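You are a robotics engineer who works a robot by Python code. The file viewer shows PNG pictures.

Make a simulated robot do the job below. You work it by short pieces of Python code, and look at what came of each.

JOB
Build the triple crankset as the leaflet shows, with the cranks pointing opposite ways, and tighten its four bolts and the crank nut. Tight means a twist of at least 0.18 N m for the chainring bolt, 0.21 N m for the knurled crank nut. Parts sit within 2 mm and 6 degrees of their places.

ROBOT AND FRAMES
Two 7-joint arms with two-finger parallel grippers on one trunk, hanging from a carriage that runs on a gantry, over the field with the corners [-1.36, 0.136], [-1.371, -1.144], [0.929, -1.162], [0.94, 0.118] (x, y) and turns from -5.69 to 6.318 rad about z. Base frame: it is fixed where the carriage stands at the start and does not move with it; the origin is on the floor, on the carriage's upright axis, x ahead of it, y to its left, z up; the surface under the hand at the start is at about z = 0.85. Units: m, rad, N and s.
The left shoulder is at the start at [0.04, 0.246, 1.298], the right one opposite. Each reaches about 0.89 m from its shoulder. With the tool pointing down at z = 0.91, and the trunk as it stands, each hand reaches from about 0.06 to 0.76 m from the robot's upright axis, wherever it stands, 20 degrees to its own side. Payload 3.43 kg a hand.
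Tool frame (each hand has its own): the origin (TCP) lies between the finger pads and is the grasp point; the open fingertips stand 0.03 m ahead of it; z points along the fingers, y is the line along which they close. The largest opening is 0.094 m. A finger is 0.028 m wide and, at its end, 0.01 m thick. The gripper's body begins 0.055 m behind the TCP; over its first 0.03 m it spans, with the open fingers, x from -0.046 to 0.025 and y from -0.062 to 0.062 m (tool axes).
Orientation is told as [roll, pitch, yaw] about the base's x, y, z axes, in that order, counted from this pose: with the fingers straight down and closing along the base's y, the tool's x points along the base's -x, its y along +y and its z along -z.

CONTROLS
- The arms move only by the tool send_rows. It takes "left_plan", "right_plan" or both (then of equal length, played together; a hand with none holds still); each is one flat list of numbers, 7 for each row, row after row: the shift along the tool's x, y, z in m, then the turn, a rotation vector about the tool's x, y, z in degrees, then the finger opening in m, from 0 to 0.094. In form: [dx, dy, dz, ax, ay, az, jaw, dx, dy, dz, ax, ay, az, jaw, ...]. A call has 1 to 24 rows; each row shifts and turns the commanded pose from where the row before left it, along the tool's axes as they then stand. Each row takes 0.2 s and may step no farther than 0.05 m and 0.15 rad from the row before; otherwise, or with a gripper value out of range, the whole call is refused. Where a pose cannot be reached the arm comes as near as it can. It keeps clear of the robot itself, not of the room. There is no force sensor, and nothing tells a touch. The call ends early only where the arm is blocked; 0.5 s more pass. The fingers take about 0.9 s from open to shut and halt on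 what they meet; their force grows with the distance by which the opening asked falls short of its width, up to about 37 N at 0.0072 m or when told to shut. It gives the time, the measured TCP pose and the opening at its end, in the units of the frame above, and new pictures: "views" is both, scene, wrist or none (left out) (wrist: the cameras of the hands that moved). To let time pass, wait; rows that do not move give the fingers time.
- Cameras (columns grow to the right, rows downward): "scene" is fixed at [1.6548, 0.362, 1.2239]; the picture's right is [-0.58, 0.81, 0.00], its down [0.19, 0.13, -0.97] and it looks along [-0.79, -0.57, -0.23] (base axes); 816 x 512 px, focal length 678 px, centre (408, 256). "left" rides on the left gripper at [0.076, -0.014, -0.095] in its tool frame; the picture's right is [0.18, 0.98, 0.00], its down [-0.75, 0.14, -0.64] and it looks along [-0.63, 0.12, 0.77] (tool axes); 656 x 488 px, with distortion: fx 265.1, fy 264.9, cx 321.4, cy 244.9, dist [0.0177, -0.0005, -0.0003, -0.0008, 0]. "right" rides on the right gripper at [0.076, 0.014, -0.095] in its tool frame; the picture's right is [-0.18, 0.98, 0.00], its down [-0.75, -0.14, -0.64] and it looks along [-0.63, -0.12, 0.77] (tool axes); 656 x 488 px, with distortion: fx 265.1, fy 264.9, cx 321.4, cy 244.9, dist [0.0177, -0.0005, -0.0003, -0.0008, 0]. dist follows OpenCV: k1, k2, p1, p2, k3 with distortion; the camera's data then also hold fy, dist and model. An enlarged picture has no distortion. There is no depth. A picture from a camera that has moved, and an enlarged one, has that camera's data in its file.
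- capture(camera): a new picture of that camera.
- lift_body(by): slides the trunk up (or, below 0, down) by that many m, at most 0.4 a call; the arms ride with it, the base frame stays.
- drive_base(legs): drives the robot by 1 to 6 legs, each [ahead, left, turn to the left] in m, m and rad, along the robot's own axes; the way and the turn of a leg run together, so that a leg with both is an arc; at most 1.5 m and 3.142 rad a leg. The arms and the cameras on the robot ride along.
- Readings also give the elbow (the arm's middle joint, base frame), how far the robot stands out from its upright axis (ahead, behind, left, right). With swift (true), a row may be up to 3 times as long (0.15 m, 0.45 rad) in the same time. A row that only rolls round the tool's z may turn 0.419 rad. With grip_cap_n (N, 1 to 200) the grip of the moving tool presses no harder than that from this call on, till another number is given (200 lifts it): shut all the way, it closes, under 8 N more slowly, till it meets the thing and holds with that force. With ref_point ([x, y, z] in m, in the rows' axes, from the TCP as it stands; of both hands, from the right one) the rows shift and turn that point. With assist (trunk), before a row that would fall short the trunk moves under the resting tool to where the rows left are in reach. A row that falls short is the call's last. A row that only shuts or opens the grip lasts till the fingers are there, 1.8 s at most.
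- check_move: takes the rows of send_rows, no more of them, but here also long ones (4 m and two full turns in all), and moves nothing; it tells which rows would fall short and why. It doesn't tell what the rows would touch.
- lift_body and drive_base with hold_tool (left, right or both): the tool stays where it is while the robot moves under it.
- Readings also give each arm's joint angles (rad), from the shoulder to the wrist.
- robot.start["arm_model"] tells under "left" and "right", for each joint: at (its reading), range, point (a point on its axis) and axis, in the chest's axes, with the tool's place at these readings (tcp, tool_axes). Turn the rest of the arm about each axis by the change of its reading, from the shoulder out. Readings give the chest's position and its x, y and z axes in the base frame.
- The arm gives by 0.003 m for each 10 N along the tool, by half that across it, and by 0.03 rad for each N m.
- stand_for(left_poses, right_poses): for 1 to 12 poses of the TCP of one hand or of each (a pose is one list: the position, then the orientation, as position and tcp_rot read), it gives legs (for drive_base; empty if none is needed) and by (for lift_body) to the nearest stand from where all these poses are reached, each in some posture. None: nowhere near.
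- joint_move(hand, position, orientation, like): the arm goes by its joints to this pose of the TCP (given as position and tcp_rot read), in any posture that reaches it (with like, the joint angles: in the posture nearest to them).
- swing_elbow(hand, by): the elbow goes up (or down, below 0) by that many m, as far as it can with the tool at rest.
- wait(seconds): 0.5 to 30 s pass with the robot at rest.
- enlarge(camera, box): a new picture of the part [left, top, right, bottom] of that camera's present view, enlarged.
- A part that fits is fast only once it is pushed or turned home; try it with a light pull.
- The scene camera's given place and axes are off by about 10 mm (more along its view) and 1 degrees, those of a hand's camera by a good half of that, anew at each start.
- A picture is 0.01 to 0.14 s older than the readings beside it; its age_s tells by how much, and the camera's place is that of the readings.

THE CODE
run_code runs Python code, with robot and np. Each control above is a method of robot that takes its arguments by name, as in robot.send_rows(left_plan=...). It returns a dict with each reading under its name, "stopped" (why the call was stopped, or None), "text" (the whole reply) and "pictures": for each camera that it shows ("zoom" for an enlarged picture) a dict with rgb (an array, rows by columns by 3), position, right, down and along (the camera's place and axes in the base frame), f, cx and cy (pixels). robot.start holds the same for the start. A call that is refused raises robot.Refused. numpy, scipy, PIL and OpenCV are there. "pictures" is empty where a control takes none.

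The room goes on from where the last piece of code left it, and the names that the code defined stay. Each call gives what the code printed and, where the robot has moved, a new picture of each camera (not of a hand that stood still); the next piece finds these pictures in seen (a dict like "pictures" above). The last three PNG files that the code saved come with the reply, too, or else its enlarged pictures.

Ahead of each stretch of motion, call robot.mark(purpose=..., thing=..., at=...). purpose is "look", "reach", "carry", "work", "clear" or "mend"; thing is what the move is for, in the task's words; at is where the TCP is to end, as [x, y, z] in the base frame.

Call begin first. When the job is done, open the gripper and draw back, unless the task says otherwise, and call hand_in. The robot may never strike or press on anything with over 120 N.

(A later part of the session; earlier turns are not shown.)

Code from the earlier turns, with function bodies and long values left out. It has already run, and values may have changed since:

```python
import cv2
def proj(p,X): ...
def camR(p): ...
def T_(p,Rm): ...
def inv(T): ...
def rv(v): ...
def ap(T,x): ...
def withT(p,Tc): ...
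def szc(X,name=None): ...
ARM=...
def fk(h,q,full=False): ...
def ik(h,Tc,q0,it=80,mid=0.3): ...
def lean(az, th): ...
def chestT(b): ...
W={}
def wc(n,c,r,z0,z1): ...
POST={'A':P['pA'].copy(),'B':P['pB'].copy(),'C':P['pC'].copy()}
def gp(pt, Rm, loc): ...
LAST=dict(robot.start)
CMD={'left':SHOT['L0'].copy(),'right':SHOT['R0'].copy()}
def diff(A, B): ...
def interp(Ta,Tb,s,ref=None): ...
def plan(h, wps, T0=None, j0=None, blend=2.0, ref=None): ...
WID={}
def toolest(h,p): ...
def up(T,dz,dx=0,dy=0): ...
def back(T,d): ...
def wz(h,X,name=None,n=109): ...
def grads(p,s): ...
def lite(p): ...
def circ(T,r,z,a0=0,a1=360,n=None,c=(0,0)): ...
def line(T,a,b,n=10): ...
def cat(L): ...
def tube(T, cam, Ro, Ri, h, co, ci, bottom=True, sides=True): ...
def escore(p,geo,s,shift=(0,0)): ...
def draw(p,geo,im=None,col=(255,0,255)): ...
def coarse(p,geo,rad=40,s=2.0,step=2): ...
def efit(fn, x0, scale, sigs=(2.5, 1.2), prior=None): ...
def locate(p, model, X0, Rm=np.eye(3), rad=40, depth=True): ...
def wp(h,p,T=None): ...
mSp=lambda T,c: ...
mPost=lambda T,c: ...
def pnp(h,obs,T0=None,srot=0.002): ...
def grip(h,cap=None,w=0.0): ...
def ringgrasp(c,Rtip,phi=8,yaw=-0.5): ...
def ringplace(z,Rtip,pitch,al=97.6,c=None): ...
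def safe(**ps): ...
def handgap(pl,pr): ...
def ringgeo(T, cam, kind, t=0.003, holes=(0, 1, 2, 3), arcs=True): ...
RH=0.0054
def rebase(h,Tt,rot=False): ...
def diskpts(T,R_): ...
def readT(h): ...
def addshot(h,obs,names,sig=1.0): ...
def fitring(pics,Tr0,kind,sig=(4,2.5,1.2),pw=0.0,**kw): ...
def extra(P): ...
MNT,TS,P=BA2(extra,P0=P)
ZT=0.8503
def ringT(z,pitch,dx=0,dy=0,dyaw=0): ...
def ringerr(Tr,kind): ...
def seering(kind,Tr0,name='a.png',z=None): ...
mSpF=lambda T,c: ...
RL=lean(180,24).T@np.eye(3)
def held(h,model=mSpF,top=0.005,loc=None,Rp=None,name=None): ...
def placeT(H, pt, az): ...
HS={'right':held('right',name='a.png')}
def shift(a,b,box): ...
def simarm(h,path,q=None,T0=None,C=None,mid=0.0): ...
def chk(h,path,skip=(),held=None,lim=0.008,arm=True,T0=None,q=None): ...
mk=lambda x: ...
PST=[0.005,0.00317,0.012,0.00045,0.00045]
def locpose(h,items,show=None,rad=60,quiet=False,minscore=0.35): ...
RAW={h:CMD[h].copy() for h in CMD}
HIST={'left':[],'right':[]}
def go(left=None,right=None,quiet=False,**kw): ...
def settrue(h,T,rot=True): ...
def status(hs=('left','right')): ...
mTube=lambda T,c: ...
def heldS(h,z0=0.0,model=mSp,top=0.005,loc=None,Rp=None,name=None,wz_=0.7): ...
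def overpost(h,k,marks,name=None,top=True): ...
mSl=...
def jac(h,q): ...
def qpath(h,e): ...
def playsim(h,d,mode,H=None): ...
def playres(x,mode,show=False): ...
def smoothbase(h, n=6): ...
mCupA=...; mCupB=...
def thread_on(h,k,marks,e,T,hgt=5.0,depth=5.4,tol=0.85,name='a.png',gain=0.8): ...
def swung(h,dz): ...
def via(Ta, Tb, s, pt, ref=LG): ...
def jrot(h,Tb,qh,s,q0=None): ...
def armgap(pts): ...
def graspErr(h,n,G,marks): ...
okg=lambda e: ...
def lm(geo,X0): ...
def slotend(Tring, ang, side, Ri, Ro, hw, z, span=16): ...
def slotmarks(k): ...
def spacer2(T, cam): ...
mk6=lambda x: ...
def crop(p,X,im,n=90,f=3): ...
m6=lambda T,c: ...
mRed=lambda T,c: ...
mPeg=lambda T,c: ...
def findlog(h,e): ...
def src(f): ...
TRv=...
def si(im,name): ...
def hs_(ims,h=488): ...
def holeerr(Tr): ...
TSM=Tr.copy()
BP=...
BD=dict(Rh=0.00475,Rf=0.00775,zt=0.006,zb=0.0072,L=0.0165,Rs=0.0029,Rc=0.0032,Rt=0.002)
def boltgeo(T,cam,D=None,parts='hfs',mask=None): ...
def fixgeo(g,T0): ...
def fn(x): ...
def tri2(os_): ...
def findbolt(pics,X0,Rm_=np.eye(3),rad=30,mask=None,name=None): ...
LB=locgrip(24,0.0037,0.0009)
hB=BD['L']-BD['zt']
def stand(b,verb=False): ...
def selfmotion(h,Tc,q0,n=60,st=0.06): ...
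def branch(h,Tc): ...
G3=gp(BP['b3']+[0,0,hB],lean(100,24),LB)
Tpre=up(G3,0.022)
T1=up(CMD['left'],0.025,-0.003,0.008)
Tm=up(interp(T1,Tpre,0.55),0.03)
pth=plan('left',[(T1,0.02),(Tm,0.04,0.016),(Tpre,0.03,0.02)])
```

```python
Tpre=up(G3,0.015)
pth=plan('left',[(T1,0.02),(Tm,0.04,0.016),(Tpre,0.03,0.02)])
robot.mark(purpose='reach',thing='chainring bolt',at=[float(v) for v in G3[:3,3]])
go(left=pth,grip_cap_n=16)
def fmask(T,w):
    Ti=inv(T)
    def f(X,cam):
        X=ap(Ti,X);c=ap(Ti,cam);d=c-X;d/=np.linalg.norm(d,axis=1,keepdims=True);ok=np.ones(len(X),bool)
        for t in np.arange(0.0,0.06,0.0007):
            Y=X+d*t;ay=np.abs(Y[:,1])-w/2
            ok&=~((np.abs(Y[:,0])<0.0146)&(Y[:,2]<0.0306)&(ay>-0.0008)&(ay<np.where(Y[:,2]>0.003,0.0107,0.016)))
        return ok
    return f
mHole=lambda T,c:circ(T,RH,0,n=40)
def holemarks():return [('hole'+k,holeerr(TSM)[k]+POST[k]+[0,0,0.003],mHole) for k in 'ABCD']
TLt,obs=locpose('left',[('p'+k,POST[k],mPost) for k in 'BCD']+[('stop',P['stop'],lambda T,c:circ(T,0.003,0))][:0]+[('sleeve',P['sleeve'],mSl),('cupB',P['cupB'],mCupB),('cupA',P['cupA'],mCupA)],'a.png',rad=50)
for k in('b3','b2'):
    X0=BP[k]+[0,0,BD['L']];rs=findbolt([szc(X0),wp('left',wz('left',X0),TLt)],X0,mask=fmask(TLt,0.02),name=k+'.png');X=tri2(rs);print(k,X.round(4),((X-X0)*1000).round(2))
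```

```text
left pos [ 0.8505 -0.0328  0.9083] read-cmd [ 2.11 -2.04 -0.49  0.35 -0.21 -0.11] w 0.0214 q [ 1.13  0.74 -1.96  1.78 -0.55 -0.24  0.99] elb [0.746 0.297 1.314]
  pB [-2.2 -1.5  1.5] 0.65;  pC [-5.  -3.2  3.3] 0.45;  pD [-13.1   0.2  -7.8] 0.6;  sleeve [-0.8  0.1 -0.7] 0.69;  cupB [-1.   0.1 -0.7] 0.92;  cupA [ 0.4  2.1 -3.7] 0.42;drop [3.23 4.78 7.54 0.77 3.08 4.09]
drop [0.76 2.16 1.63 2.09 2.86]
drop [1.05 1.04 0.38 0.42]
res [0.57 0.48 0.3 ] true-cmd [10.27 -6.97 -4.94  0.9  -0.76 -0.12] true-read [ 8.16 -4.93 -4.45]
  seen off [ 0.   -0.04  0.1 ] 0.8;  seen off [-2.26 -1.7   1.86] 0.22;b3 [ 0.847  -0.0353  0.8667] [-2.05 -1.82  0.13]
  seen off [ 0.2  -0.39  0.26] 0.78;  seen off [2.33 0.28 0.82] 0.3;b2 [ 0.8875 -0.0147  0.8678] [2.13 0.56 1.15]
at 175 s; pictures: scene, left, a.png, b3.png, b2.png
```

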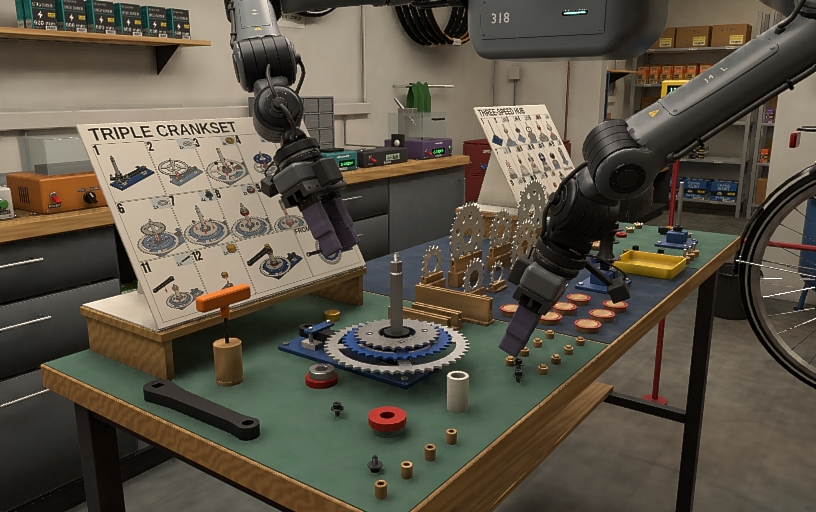

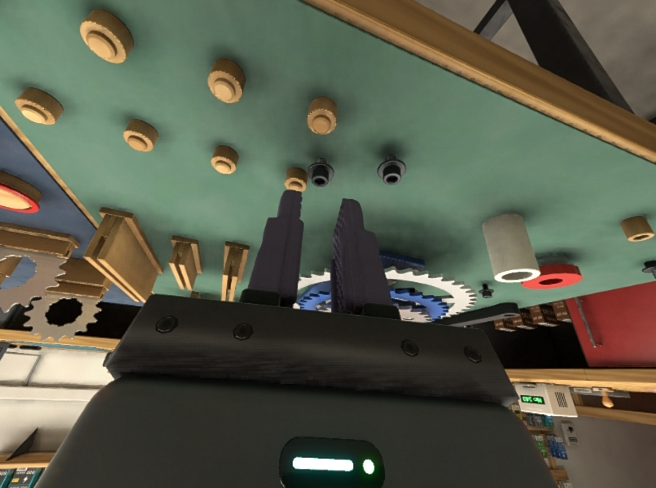

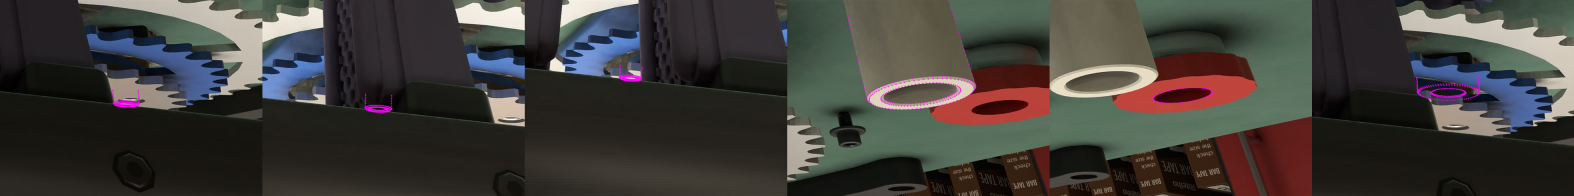

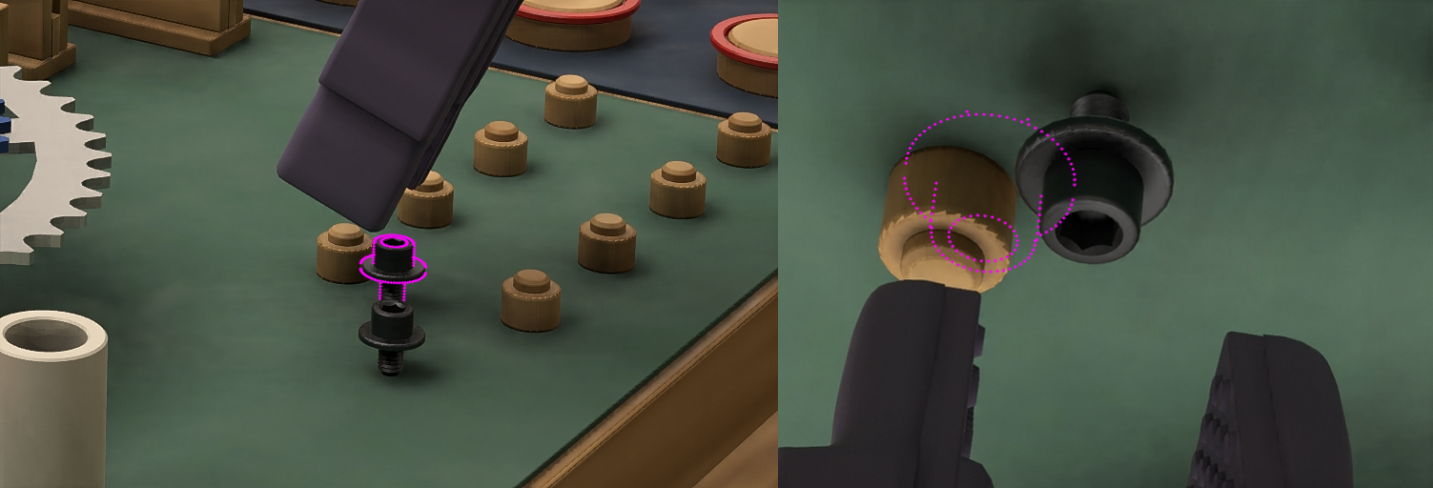

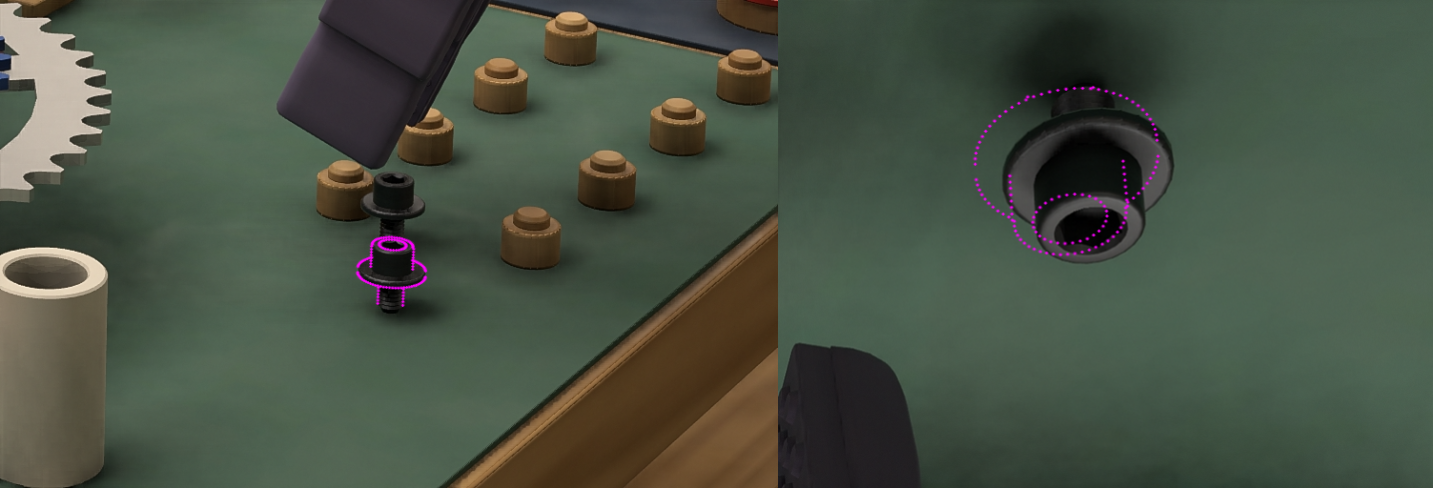

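```python
for k in('b3','b2'):
    X0=BP[k]+[0,0,BD['L']];(o,d),=findbolt([szc(X0)],X0);X=o+d*(X0[2]+0.0001-o[2])/d[2];print(k,((X-X0)*1000).round(2));BP[k]=np.r_[X[:2],ZT]
def bmark(h,k,Rm_=np.eye(3),X0=None):
    X0=BP[k]+[0,0,BD['L'] if Rm_[2,2]>0 else 0] if X0 is None else X0;T=readT(h);T0_=T_(X0,Rm_)
    g=boltgeo(T0_,(T@MNT[h])[:3,3],mask=fmask(T,LAST[h+'_width']));m_=fixgeo(g,T_(X0,np.eye(3)))
    return (k,X0,m_)
TLt,obs=locpose('left',[bmark('left','b3'),bmark('left','b2'),bmark('left','b1'),('sleeve',P['sleeve'],mSl),('cupB',P['cupB'],mCupB)],'a.png',rad=40)
print('bolt flange in jaws',(RL.T@(ap(inv(TLt),BP['b3']+[0,0,hB])-LB)*1000).round(2))
```

```text
seen off [ 0.   -0.04  0.09] 0.8;b3 [ 0.03 -0.03  0.1 ]
  seen off [ 0.2  -0.39  0.26] 0.78;b2 [-0.15 -0.55  0.1 ]
  b3 [-1.1  0.1 -0.7] 0.8;  b2 [-0.8  0.2 -0.8] 0.81;  b1 [-1.8 -0.1 -0.9] 0.88;  sleeve [-0.8  0.1 -0.7] 0.69;  cupB [-1.   0.1 -0.7] 0.93;res [0.08 0.03 0.28 0.07 0.19] true-cmd [ 2.26 -1.82 -0.13  0.3  -0.27 -0.01] true-read [0.15 0.22 0.36]
bolt flange in jaws [ -1.94  -2.16 -14.85]
at 175 s; pictures: a.png
```

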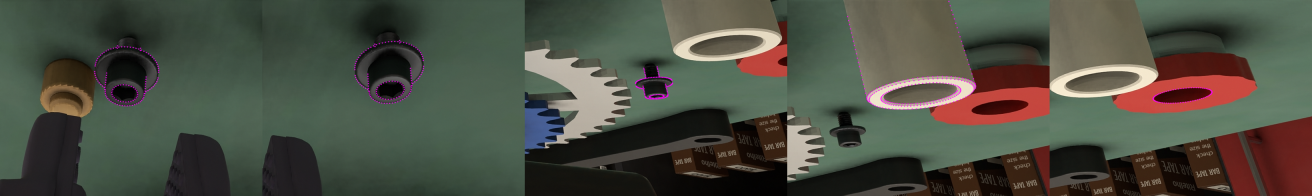

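```python
HIST['left'][-1]['true']=TLt.copy()
def errs(h,n=14):
    for e_ in HIST[h][-n:]:
        Tt_=e_['true'] if e_['true'] is not None else up(e_['read'],0.0004,0.0006,0)
        mv_=(e_['path'][-1][0][:3,3]-e_['raw0'][:3,3])*1000
        print(len(e_['path']),'move',mv_.round(0),'err',((Tt_[:3,3]-e_['path'][-1][0][:3,3])*1000).round(2),'T' if e_['true'] is not None else '')
errs('left',30);print(diff(RAW['left'],CMD['left']))
```

```text
6 move [  0.   2. -22.] err [ 3.1  -2.38 -0.81] T
2 move [-0.  0.  0.] err [ 2.21 -2.13 -0.84] 
17 move [208. -82.  67.] err [ 3.85  0.94 -0.4 ] T
4 move [-0. -2. -7.] err [ 4.59 -0.33 -0.87] T
2 move [-1.  1.  0.] err [ 4.92  0.45 -0.85] T
5 move [-0. -0. -7.] err [ 4.52 -0.27  0.06] T
12 move [-167.   81.   54.] err [ 6.31 -2.73  1.44] 
13 move [-166.  -39.  -82.] err [ 3.49 -1.11  1.15] T
6 move [ -2. -12. -25.] err [ 4.99 -2.71 -0.61] T
1 move [-1.  1.  1.] err [ 5.14 -2.68 -1.  ] T
1 move [0. 0. 0.] err [ 4.13 -2.65  0.43] 
19 move [157.  -8.  -1.] err [ 4.45 -0.67 -0.46] 
10 move [-4. 12. 14.] err [ 3.42 -1.67 -1.22] T
12 move [  1.   2. -13.] err [ 4.64 -0.91 -0.67] T
1 move [ 0. -0. -0.] err [ 5.35 -1.38 -0.06] 
12 move [126. -34.  66.] err [ 3.84 -0.56 -1.15] T
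3 move [-0.  0. -6.] err [ 3.64 -2.48 -0.04] T
2 move [ 0.  2. -1.] err [ 5.05 -1.84  1.  ] T
2 move [-1. -0. -1.] err [ 4.53 -1.03  0.45] T
5 move [ 0. -0. -7.] err [ 4.28 -1.68  0.53] T
3 move [ 0.  0. -0.] err [ 3.89 -0.93  0.06] 
11 move [-166.  -78.   86.] err [ 7.13 -2.57 -0.45] T
4 move [ -2.  -4. -34.] err [ 4.01 -2.15  0.09] T
2 move [ 3. -0. -0.] err [ 4.22 -2.07 -0.5 ] T
24 move [185. 125. -57.] err [ 3.44 -2.56 -1.25] 
5 move [-1.  1. -9.] err [ 4.37 -1.48 -1.14] 
3 move [-0. -1. -0.] err [ 3.58 -0.65 -0.89] 
3 move [ 0. -0. -0.] err [ 4.11 -0.28 -0.86] 
8 move [ 0. 21.  1.] err [ 3.78 -0.58 -0.11] 
17 move [-92.  43. -12.] err [ 5.29 -2.76 -0.84] T
[ 3.03 -0.94 -0.71 -0.25 -0.    0.19]
at 175 s; pictures: none, as the robot has not moved
```

```python
def mbase(h,n=10):
    E=[];Wt=[]
    for i,e_ in enumerate(HIST[h][-n:]):
        Tt_=e_['true'] if e_['true'] is not None else up(e_['read'],0.0004,0.0006,0);Te=e_['path'][-1][0]
        mv_=np.linalg.norm(Te[:3,3]-e_['raw0'][:3,3]);dist=np.linalg.norm(Te[:3,3]-RAW[h][:3,3])
        E.append(Tt_[:3,3]-Te[:3,3]);Wt.append((1 if e_['true'] is not None else 0.5)*1.15**i*(0.4 if mv_>0.05 else 1)*(1+1.5*np.exp(-dist/0.04)))
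    off=np.average(E,0,Wt);CMD[h]=T_(RAW[h][:3,3]+off,CMD[h][:3,:3]);return off*1000
print(mbase('left'))
G3=gp(BP['b3']+[0,0,hB],lean(100,24),LB)
def boltErr(h,k,marks,name=None,Rm_=np.eye(3),loc=None):
    T,obs=locpose(h,[bmark(h,k,Rm_)]+marks,name,rad=30,quiet=True);HIST[h][-1]['true']=T.copy()
    e_=RL.T@(ap(inv(T),BP[k]+[0,0,hB if Rm_[2,2]>0 else BD['zb']])-(LB if loc is None else loc))*1000;print(h,k,'in the jaws: inward, side, up',e_.round(2));return e_
go(left=plan('left',[(up(G3,0.004,0,-0.0002),0.006),(up(G3,0.0002),0.003)],blend=1))
eL=boltErr('left','b3',[bmark('left','b2'),bmark('left','b1'),('sleeve',P['sleeve'],mSl),('cupB',P['cupB'],mCupB)],'a.png')
si(hs_([szc(BP['b3']+[0,0,0.01])['rgb'][106:406,208:608],wz('left',BP['b3']+[0,0,0.012],n=80)['rgb']]),'b.png')
```

```text
[ 4.4337 -1.675  -0.607 ]
left pos [ 0.8475 -0.0309  0.8917] read-cmd [-1.07  0.28 -2.47  0.37 -0.09 -0.16] w 0.0193 q [ 1.1   0.73 -1.97  1.74 -0.52 -0.24  0.96] elb [0.746 0.29  1.301]
res [0.13 0.05 0.25 0.15 0.11] true-cmd [-0.04 -0.01 -1.44  0.3  -0.23 -0.05] true-read [ 1.04 -0.29  1.03]
left b3 in the jaws: inward, side, up [ 0.14 -0.12  1.25]
at 176 s; pictures: scene, left, a.png, b.png
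```

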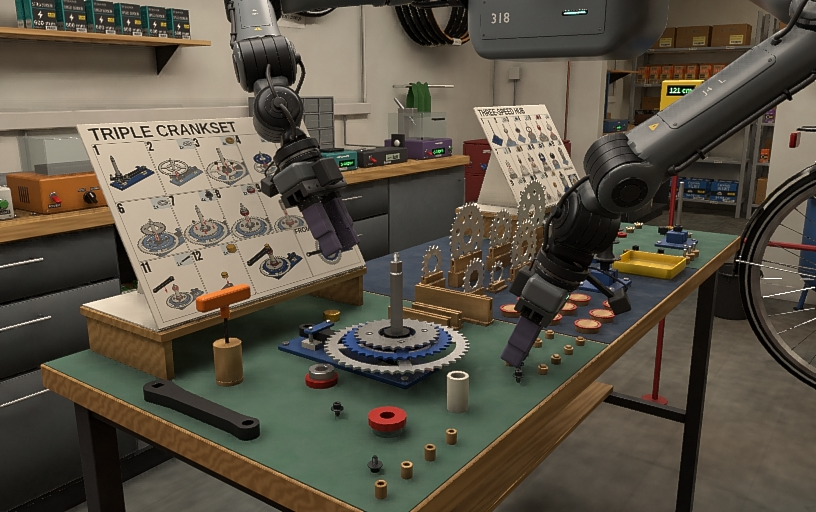

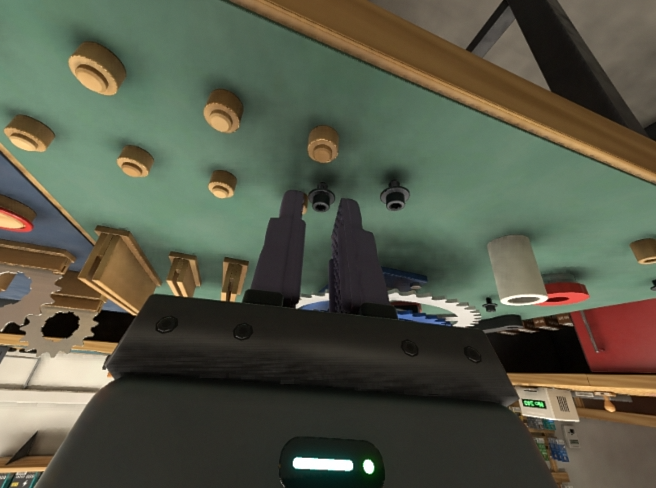

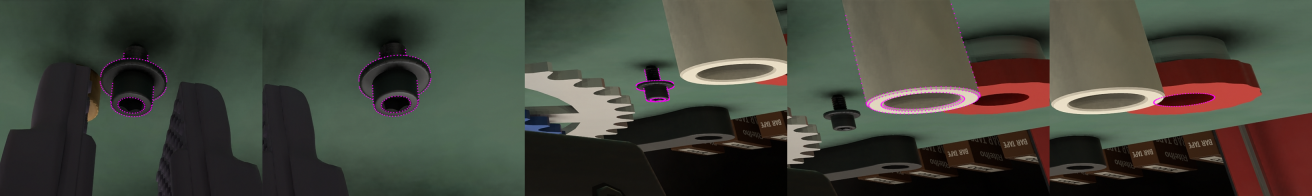

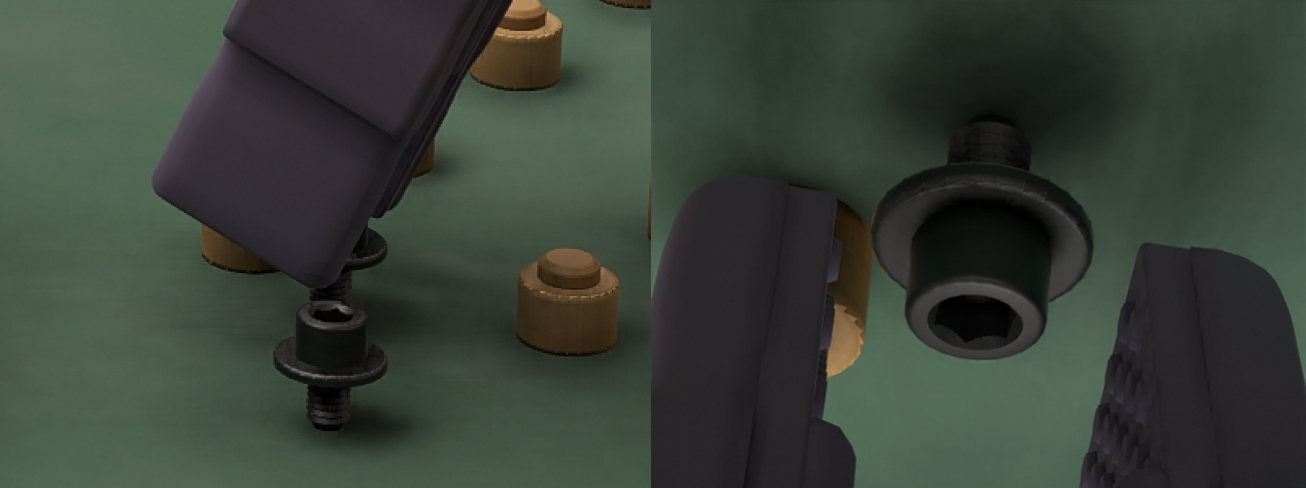

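```python
print(mbase('left'))
T1=up(G3,0.0004)
go(left=[(T1,0.02),(T1,0.0)],grip_cap_n=16)
eL=boltErr('left','b3',[bmark('left','b2'),bmark('left','b1'),('sleeve',P['sleeve'],mSl),('cupB',P['cupB'],mCupB)],'a.png')
def heldB(h,name=None,H0=None,rad=30):
    H0=T_(LB+RL[:,2]*BD['zt'],RL) if H0 is None else H0;X0=H0[:3,3];Rp=H0[:3,:3];p=withT(wz(h,ap(CMD[h],X0-Rp[:,2]*0.007)),MNT[h]);cam=p['position']
    mk_=fmask(np.eye(4),LAST[h+'_width']);m_=fixgeo(boltgeo(H0,cam,mask=mk_),H0)
    uv,X,sc_=locate(p,m_,X0,Rp,rad=rad);d=X-cam;d/=np.linalg.norm(d);Rc_=camR(p);H=T_(X,Rp)
    for it in range(2):
        m_=fixgeo(boltgeo(H,cam,mask=mk_),H);Hb=H.copy()
        mk=lambda x:T_(Hb[:3,3]+Rc_[:,0]*x[0]+Rc_[:,1]*x[1]+d*x[2],np.eye(3))@T_([0,0,0],Hb[:3,:3])@T_([0,0,-0.006],rv([x[3],x[4],0]))@T_([0,0,0.006],np.eye(3))
        x,sc_=efit(lambda x:[(p,m_(mk(x)))],np.zeros(5),[1e-4,1e-4,8e-4,0.02,0.02],sigs=(2.5,1.3) if it==0 else (1.3,));H=mk(x)
    ax=Rp.T@H[:3,2];print('held bolt: head off',(Rp.T@(H[:3,3]-X0)*1000).round(2),'tip off',(Rp.T@(ap(H,[0,0,-BD['L']])-ap(H0,[0,0,-BD['L']]))*1000).round(2),'axis tilt',np.degrees(ax[:2]).round(1),'score',round(sc_,2))
    if name:si(draw(p,m_(H)),name)
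    return H
HB3=heldB('left','b.png')
```

```text
[ 4.404  -1.6998 -1.2754]
left pos [ 0.8469 -0.0293  0.8952] read-cmd [-1.67  1.18  0.02  0.36 -0.09 -0.18] w 0.0077 q [ 1.1   0.74 -1.97  1.74 -0.52 -0.24  0.96] elb [0.746 0.294 1.304]
drop [0.5  0.46 0.15 0.26 0.08]
res [0.07 0.24 0.14 0.09] true-cmd [-1.12 -0.03  0.14  0.28 -0.21 -0.08] true-read [ 0.56 -1.21  0.13]
left b3 in the jaws: inward, side, up [ 0.31  0.95 -0.54]
held bolt: head off [ 2.08  0.07 -0.69] tip off [ 1.89  0.22 -0.69] axis tilt [ 0.7 -0.5] score 0.86
at 178 s; pictures: scene, left, a.png, b.png
```

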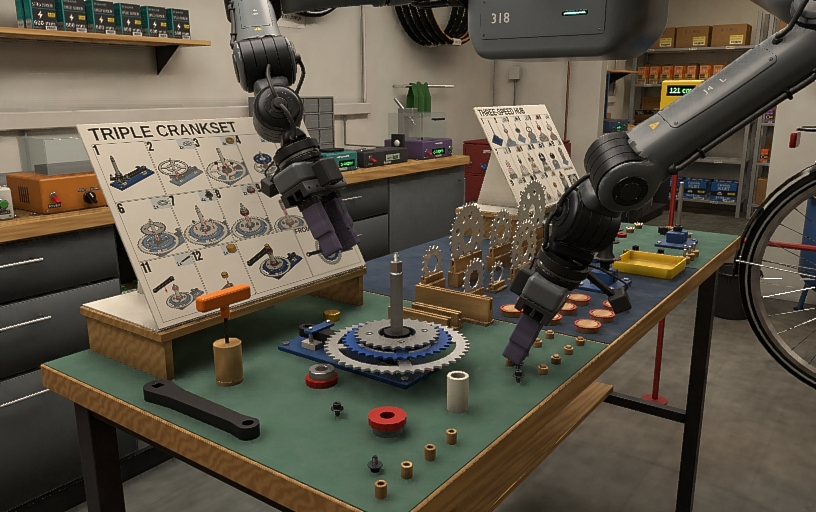

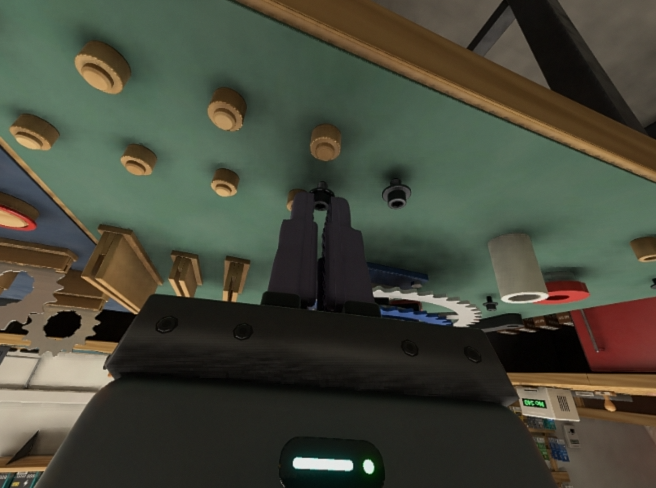

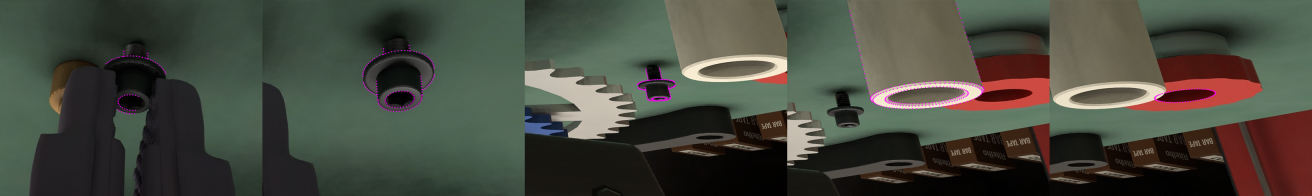

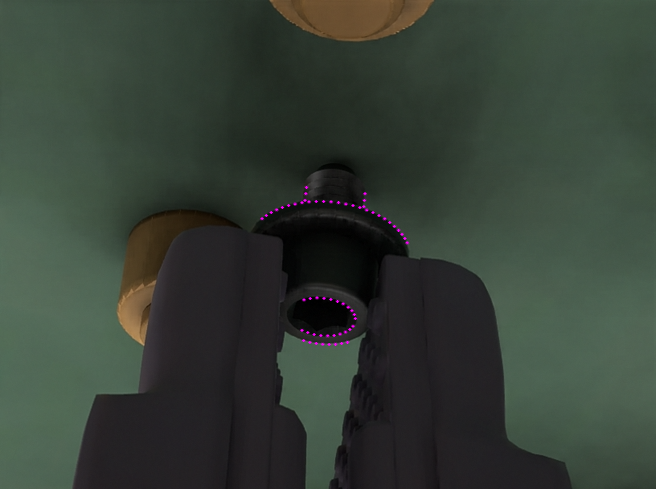

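```python
W.pop('b3',None);WID['left']=0.009
HS['left']=T_(LB+RL[:,2]*BD['zt']+RL@[0.0013,0,-0.0005],RL)
def boltpts(H):return ap(H,[[r*np.cos(t),r*np.sin(t),z] for r,z in((0.0078,-0.007),(0.003,-0.0163),(0.003,-0.012)) for t in np.linspace(0,6.28,12,endpoint=False)])
Tp=placeT(HS['left'],POST['C']+[0,0,BD['L']+0.006],130)
T1=up(CMD['left'],0.03);T2=up(interp(CMD['left'],Tp,0.25),0.06);T3=up(interp(CMD['left'],Tp,0.9),0.018)
pth=plan('left',[(T1,0.015),(T2,0.03),(T3,0.03),(Tp,0.01)])
r_=chk('left',pth,held=boltpts(HS['left']),skip=('table',),lim=0.012)
robot.mark(purpose='carry',thing='chainring bolt',at=[float(v) for v in Tp[:3,3]])
if r_[0]>4:
    go(left=pth)
    TLt,obs=locpose('left',[('pC',POST['C'],mPost),('pB',POST['B'],mPost),('pD',POST['D'],mPost),('sleeve',P['sleeve'],mSl),('cupB',P['cupB'],mCupB),bmark('left','b1')],'a.png',rad=40)
    si(hs_([szc(POST['C']+[0,0,0.01])['rgb'][106:406,208:608],wz('right',POST['C']+[0,0,0.01],n=55)['rgb'],wz('left',POST['C']+[0,0,0.008],n=80)['rgb']]),'b.png')
```

```text
left 11 rows; near: [(4.8, 10, 'held', 'smallon'), (6.0, 10, 'held', 'postC'), (6.8, 0, 'held', 'pega4'), (8.4, 0, 'fing', 'nuba4'), (8.8, 10, 'fing', 'spindle'), (8.9, 0, 'held', 'nuba4'), (10.0, 0, 'fing', 'pega4')] | arm gap 0.101 thread, ik err 0.0000, margin 0.60 [ 1.15  0.47 -1.78  1.68 -0.74 -0.5   1.66]
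left pos [ 0.9211 -0.1376  0.9596] read-cmd [-1.5   0.34  0.28  0.37  0.27 -0.15] w 0.0078 q [ 1.15  0.47 -1.78  1.69 -0.76 -0.5   1.67] elb [0.796 0.213 1.303]
  pC [0.3 0.1 0.3] 0.73;  pB [0.9 0.2 1. ] 0.58;  pD [0.3 0.1 0.3] 0.61;  sleeve [-0.1 -0.5  0.6] 0.39;  cupB [-0.3 -0.4  0.1] 0.77;  b1 [-0.7 -0.5 -0.2] 0.65;drop [0.3  0.92 0.19 0.14 0.11 0.4 ]
res [0.07 0.1  0.09 0.16 0.31] true-cmd [-1.6   0.5   0.22  0.33  0.15 -0.1 ] true-read [-0.1   0.16 -0.05]
at 180 s; pictures: scene, left, a.png, b.png
```

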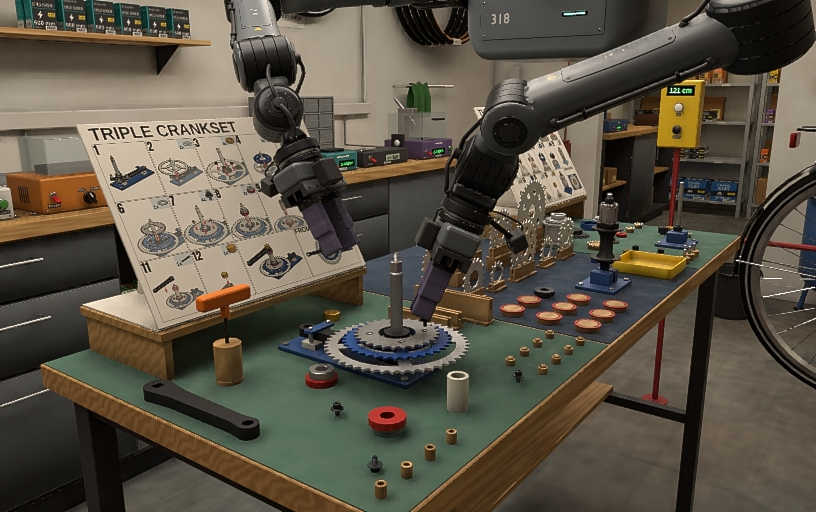

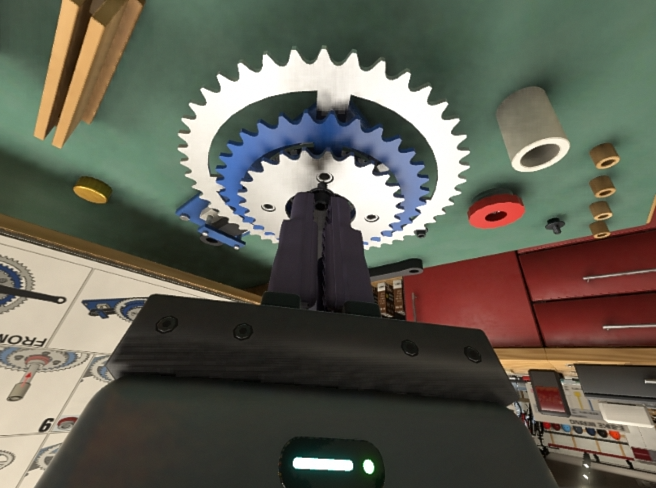

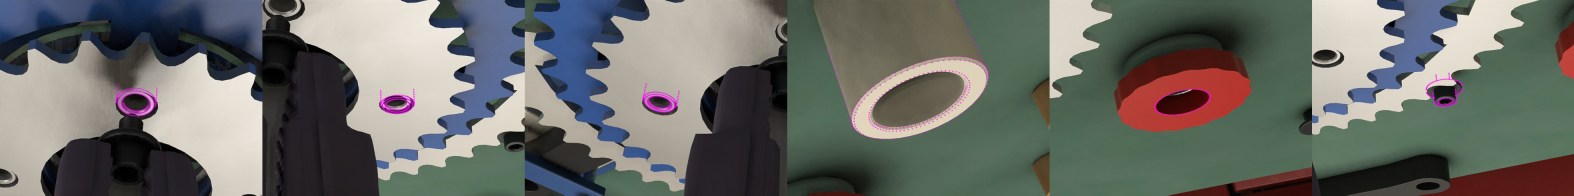

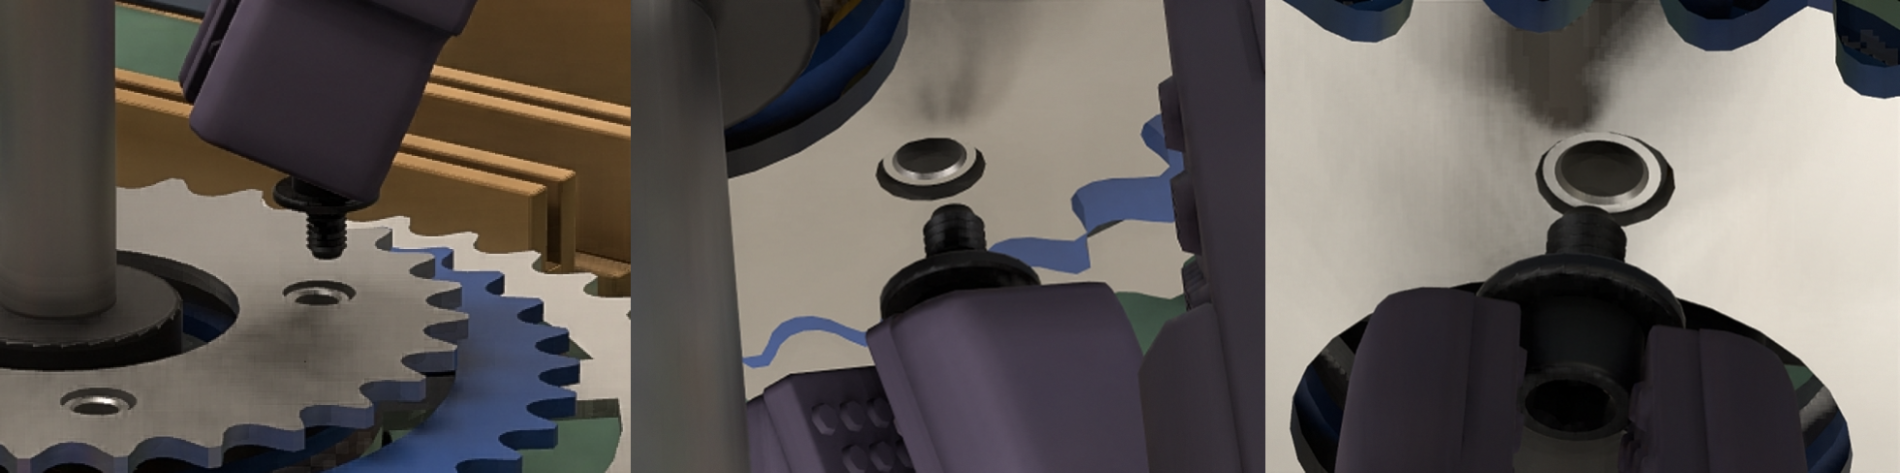

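```python
print(PST)
mPT=lambda T,c:tube(T,c,*PST,bottom=False,sides=False)
_bg=boltgeo
def boltgeo2(T,cam,mask=None,parts='hfs'):
    g=_bg(T,cam,None,parts,mask);c=ap(inv(T),cam);az=np.degrees(np.arctan2(c[1],c[0]))
    if c[2]>0 and 's' in parts:
        el=np.arctan2(c[2],np.hypot(c[0],c[1]))
        if np.tan(el)*(BD['Rf']-BD['Rt'])<0.008:
            g2=circ(T,0.00205,-BD['L'],az-65,az+65,n=12) if el<np.radians(48) else circ(T,BD['Rs'],-BD['L']+0.001,az-70,az+70,n=12)
            if mask is not None:k=mask(g2[0],cam);g2=(g2[0][k],g2[1][k])
            g=cat([g,g2])
    return g
def fitbolt(pics,T0_,mask=None,name=None,parts='hfs',sigs=(4,2.5,1.3),tilt=True):
    Tb=T0_.copy()
    for it,sg in enumerate((sigs,sigs[-1:])):
        gs=[boltgeo2(Tb,p['position'],mask,parts) for p in pics];ms=[fixgeo(g,Tb) for g in gs];Tc_=Tb.copy();n_=5 if tilt else 3
        mk=lambda x:T_(x[:3],np.eye(3))@Tc_@T_([0,0,-0.007],rv([x[3],x[4],0]) if tilt else np.eye(3))@T_([0,0,0.007],np.eye(3))
        x,sc_=efit(lambda x:[(p,m_(mk(x))) for p,m_,g in zip(pics,ms,gs) if len(g[0])>8],np.zeros(n_),[1.5e-4,1.5e-4,1.5e-4,0.02,0.02][:n_],sigs=sg);Tb=mk(x)
    if name:
        ims=[]
        for p,m_ in zip(pics,ms):
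            im=draw(p,m_(Tb));u,v=proj(p,ap(Tb,[0,0,-0.01]))[0].astype(int);r=int(p['f']*0.018/np.linalg.norm(p['position']-Tb[:3,3]));u=int(np.clip(u,r,im.shape[1]-r));v=int(np.clip(v,r,im.shape[0]-r));ims.append(im[max(0,v-r):v+r,max(0,u-r):u+r])
        si(hs_([cv2.resize(i_,(488,488),interpolation=cv2.INTER_CUBIC) for i_ in ims]),name)
    return Tb,sc_/len(pics)
def breport(Tb,k):
    tip=ap(Tb,[0,0,-BD['L']]);print('bolt tip - post',k,((tip-POST[k])*1000).round(2),'head',((Tb[:3,3]-POST[k])*1000).round(2),'tilt',np.degrees(Tb[:2,2]).round(1));return tip-POST[k]
MKL=[('pC',POST['C'],mPT),('pB',POST['B'],mPT),('pD',POST['D'],mPT),('sleeve',P['sleeve'],mSl),('cupB',P['cupB'],mCupB)]
TLt,obs=locpose('left',MKL,None,rad=30);HIST['left'][-1]['true']=TLt.copy()
X0=POST['C']+[0,0,0.012]
pics=[szc(X0),wp('right',wz('right',X0),TRv),wp('left',wz('left',X0),TLt)]
Tb,sc_=fitbolt(pics,TLt@HS['left'],fmask(TLt,LAST['left_width']),'a.png');print(sc_);e_=breport(Tb,'C');print(diff(TLt@HS['left'],Tb))
```

```text
[0.005, 0.00317, 0.0065, 0.00045, 0.00045]
  pC [0.3 0.1 0.3] 0.77;  pB [0.1 0.  0.1] 0.69;  pD [0.3 0.1 0.3] 0.65;  sleeve [-0.1 -0.5  0.6] 0.39;  cupB [-0.3 -0.4  0.1] 0.77;res [0.05 0.09 0.09 0.15 0.08] true-cmd [-1.58  0.54  0.34  0.36  0.25 -0.18] true-read [-0.08  0.2   0.06]
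0.8912721606389584
bolt tip - post C [-1.53  0.74  6.34] head [-1.37  0.59 22.64] tilt [ 0.6 -0.5]
[ 0.34 -0.12  0.04  0.19  0.32  0.  ]
at 180 s; pictures: a.png
```

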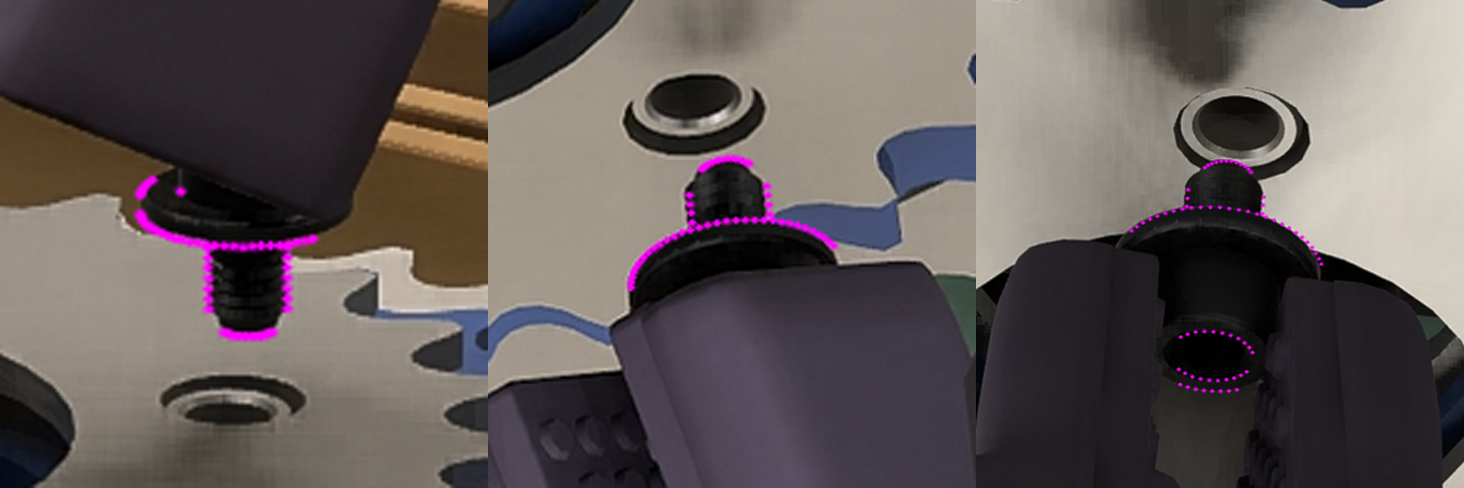

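```python
HS['left']=T_((inv(TLt)@Tb)[:3,3],RL);print(mbase('left'))
def seebolt(h,k,marks,name='a.png',other=None,scene=True,Tb0=None):
    T,obs=locpose(h,marks,None,rad=30,quiet=True);HIST[h][-1]['true']=T.copy();Tb0=T@HS[h] if Tb0 is None else Tb0;X0=ap(Tb0,[0,0,-0.008])
    pics=([szc(X0)] if scene else [])+([wp(other[0],wz(other[0],X0),other[1])] if other else [])+[wp(h,wz(h,X0),T)]
    Tb,sc_=fitbolt(pics,Tb0,fmask(T,LAST[h+'_width']),name);print('score %.2f'%sc_,'vs hand',diff(T@HS[h],Tb)[:3]);breport(Tb,k);return T,Tb
Tp=placeT(HS['left'],POST['C']+[0,0,BD['L']-0.0008],130)
go(left=plan('left',[(up(Tp,0.003),0.004),(Tp,0.002)],blend=1),quiet=True)
TLt,Tb=seebolt('left','C',MKL,other=('right',TRv))
```

```text
[ 3.8142 -1.3164 -0.977 ]
res [0.39 0.25 0.15 0.1  0.08] true-cmd [ 0.46  0.03  1.18  0.23  0.1  -0.36] true-read [0.19 1.05 0.2 ]
score 0.76 vs hand [-0.32  0.16  0.33]
bolt tip - post C [0.5  0.12 0.7 ] head [ 0.07  0.28 16.99] tilt [-1.5  0.6]
at 181 s; pictures: scene, left, a.png
```

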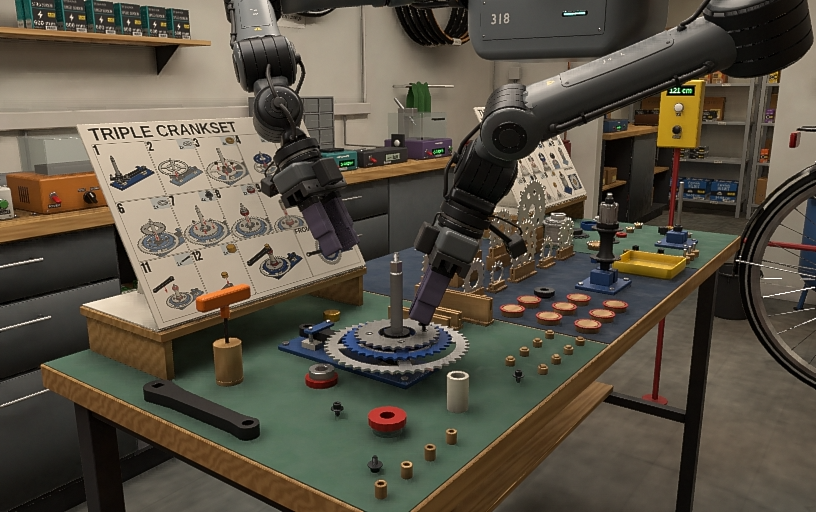

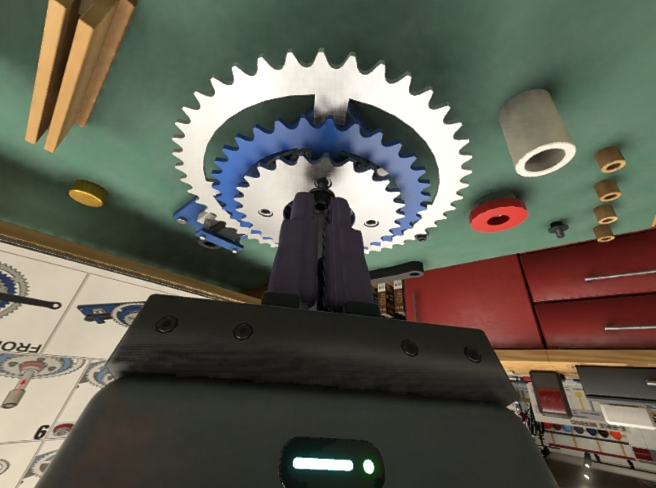

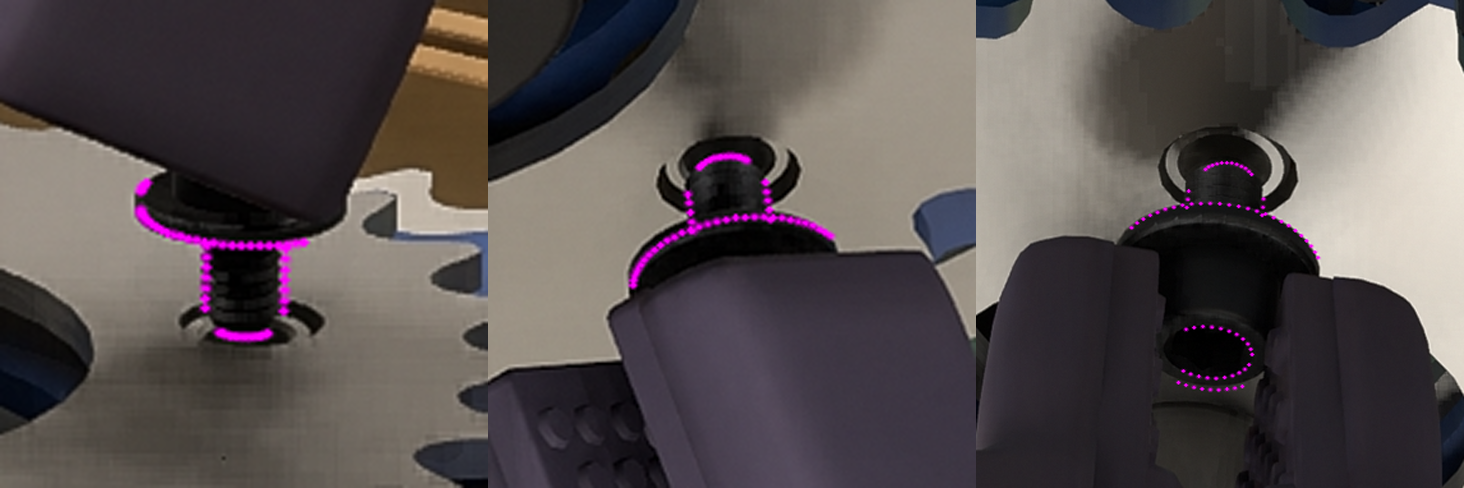

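```python
T1=up(CMD['left'],-0.0038)
go(left=plan('left',[(T1,0.0015)],blend=1),quiet=True)
TLt,Tb=seebolt('left','C',MKL[1:],other=('right',TRv))
```

```text
drop [0.84 0.47 0.13 0.29]
res [0.02 0.14 0.13] true-cmd [ 0.33 -0.13  0.31  0.35  0.21 -0.3 ] true-read [-0.    0.18  0.92]
score 0.55 vs hand [-0.85  0.62  0.55]
bolt tip - post C [ 0.19  0.13 -3.74] head [-0.65  0.64 12.53] tilt [-2.9  1.8]
at 182 s; pictures: scene, left, a.png
```

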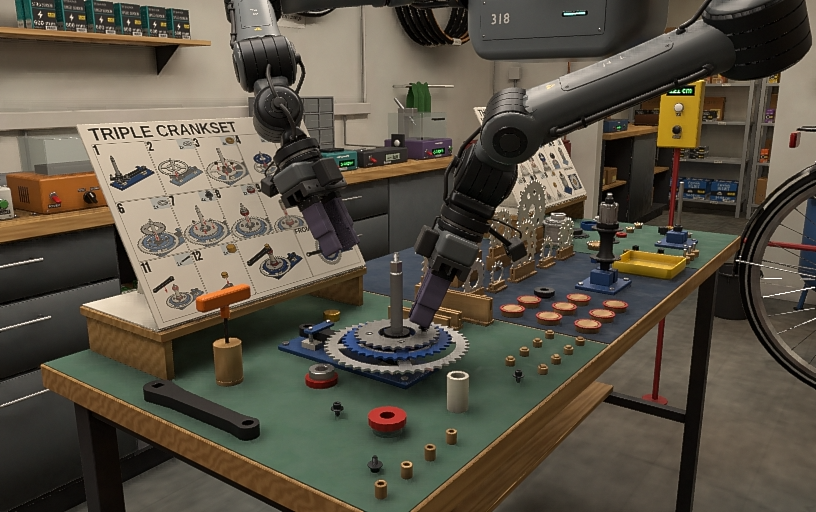

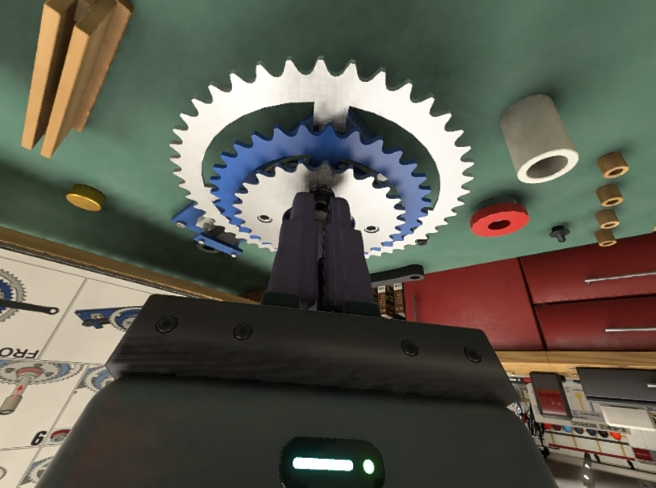

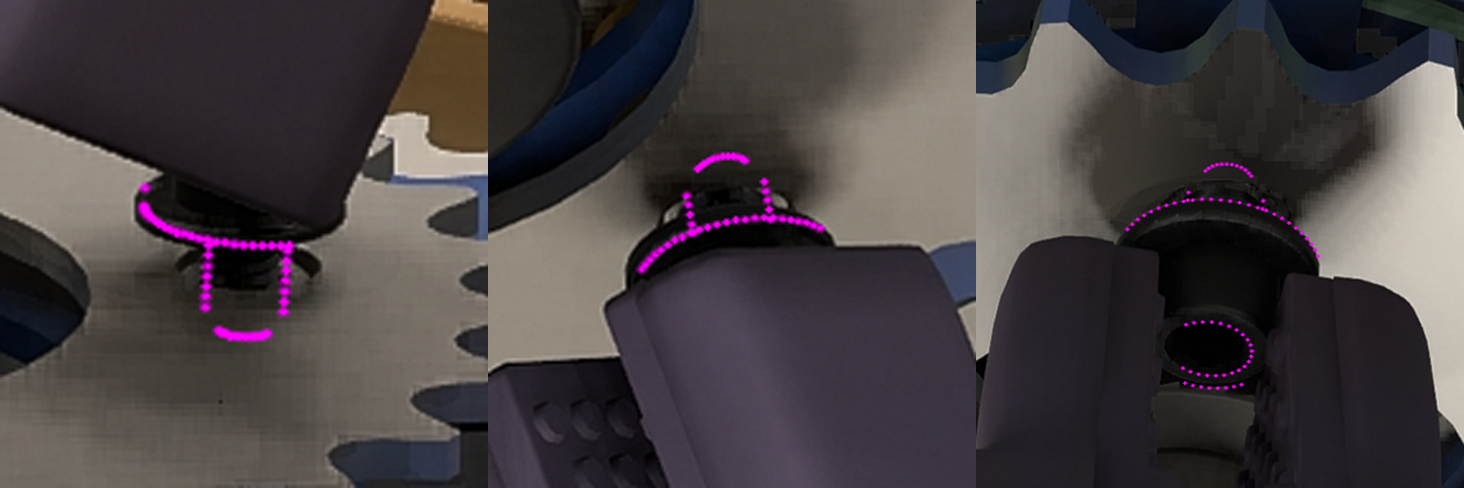

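```python
G2=gp(BP['b2']+[0,0,hB],lean(55,24),LB);Tpre=up(G2,0.015)
T1=up(back(CMD['left'],0.012),0.006)
robot.mark(purpose='clear',thing='chainring bolt',at=[float(v) for v in T1[:3,3]])
go(left=[(CMD['left'].copy(),0.02)]*3,quiet=True);WID['left']=0
X0=POST['C']+[0,0,0.008]
si(hs_([szc(X0)['rgb'][156:356,258:558],wz('right',X0,n=55)['rgb'],wz('left',X0,n=80)['rgb']]),'b.png')
wc('boltC',POST['C'][:2],0.0078,0.058,0.0705)
Tm=up(interp(T1,Tpre,0.6),0.03)
pth=plan('left',[(T1,0.012),(Tm,0.035),(Tpre,0.025)])
print(chk('left',pth,lim=0.012))
```

```text
left 13 rows; near: [(2.0, 0, 'fing', 'boltC'), (7.3, 0, 'fing', 'smallon'), (9.9, 12, 'fing', 'b2'), (10.6, 0, 'fing', 'postC'), (10.7, 0, 'fing', 'spindle')] | arm gap 0.097 thread, ik err 0.0000, margin 0.45 [ 1.31  0.53 -2.11  1.46 -0.75  0.25  0.32]
(2.0, np.float64(0.09669403334474613), np.float64(8.629701265919624e-08))
at 184 s; pictures: scene, left, b.png
```

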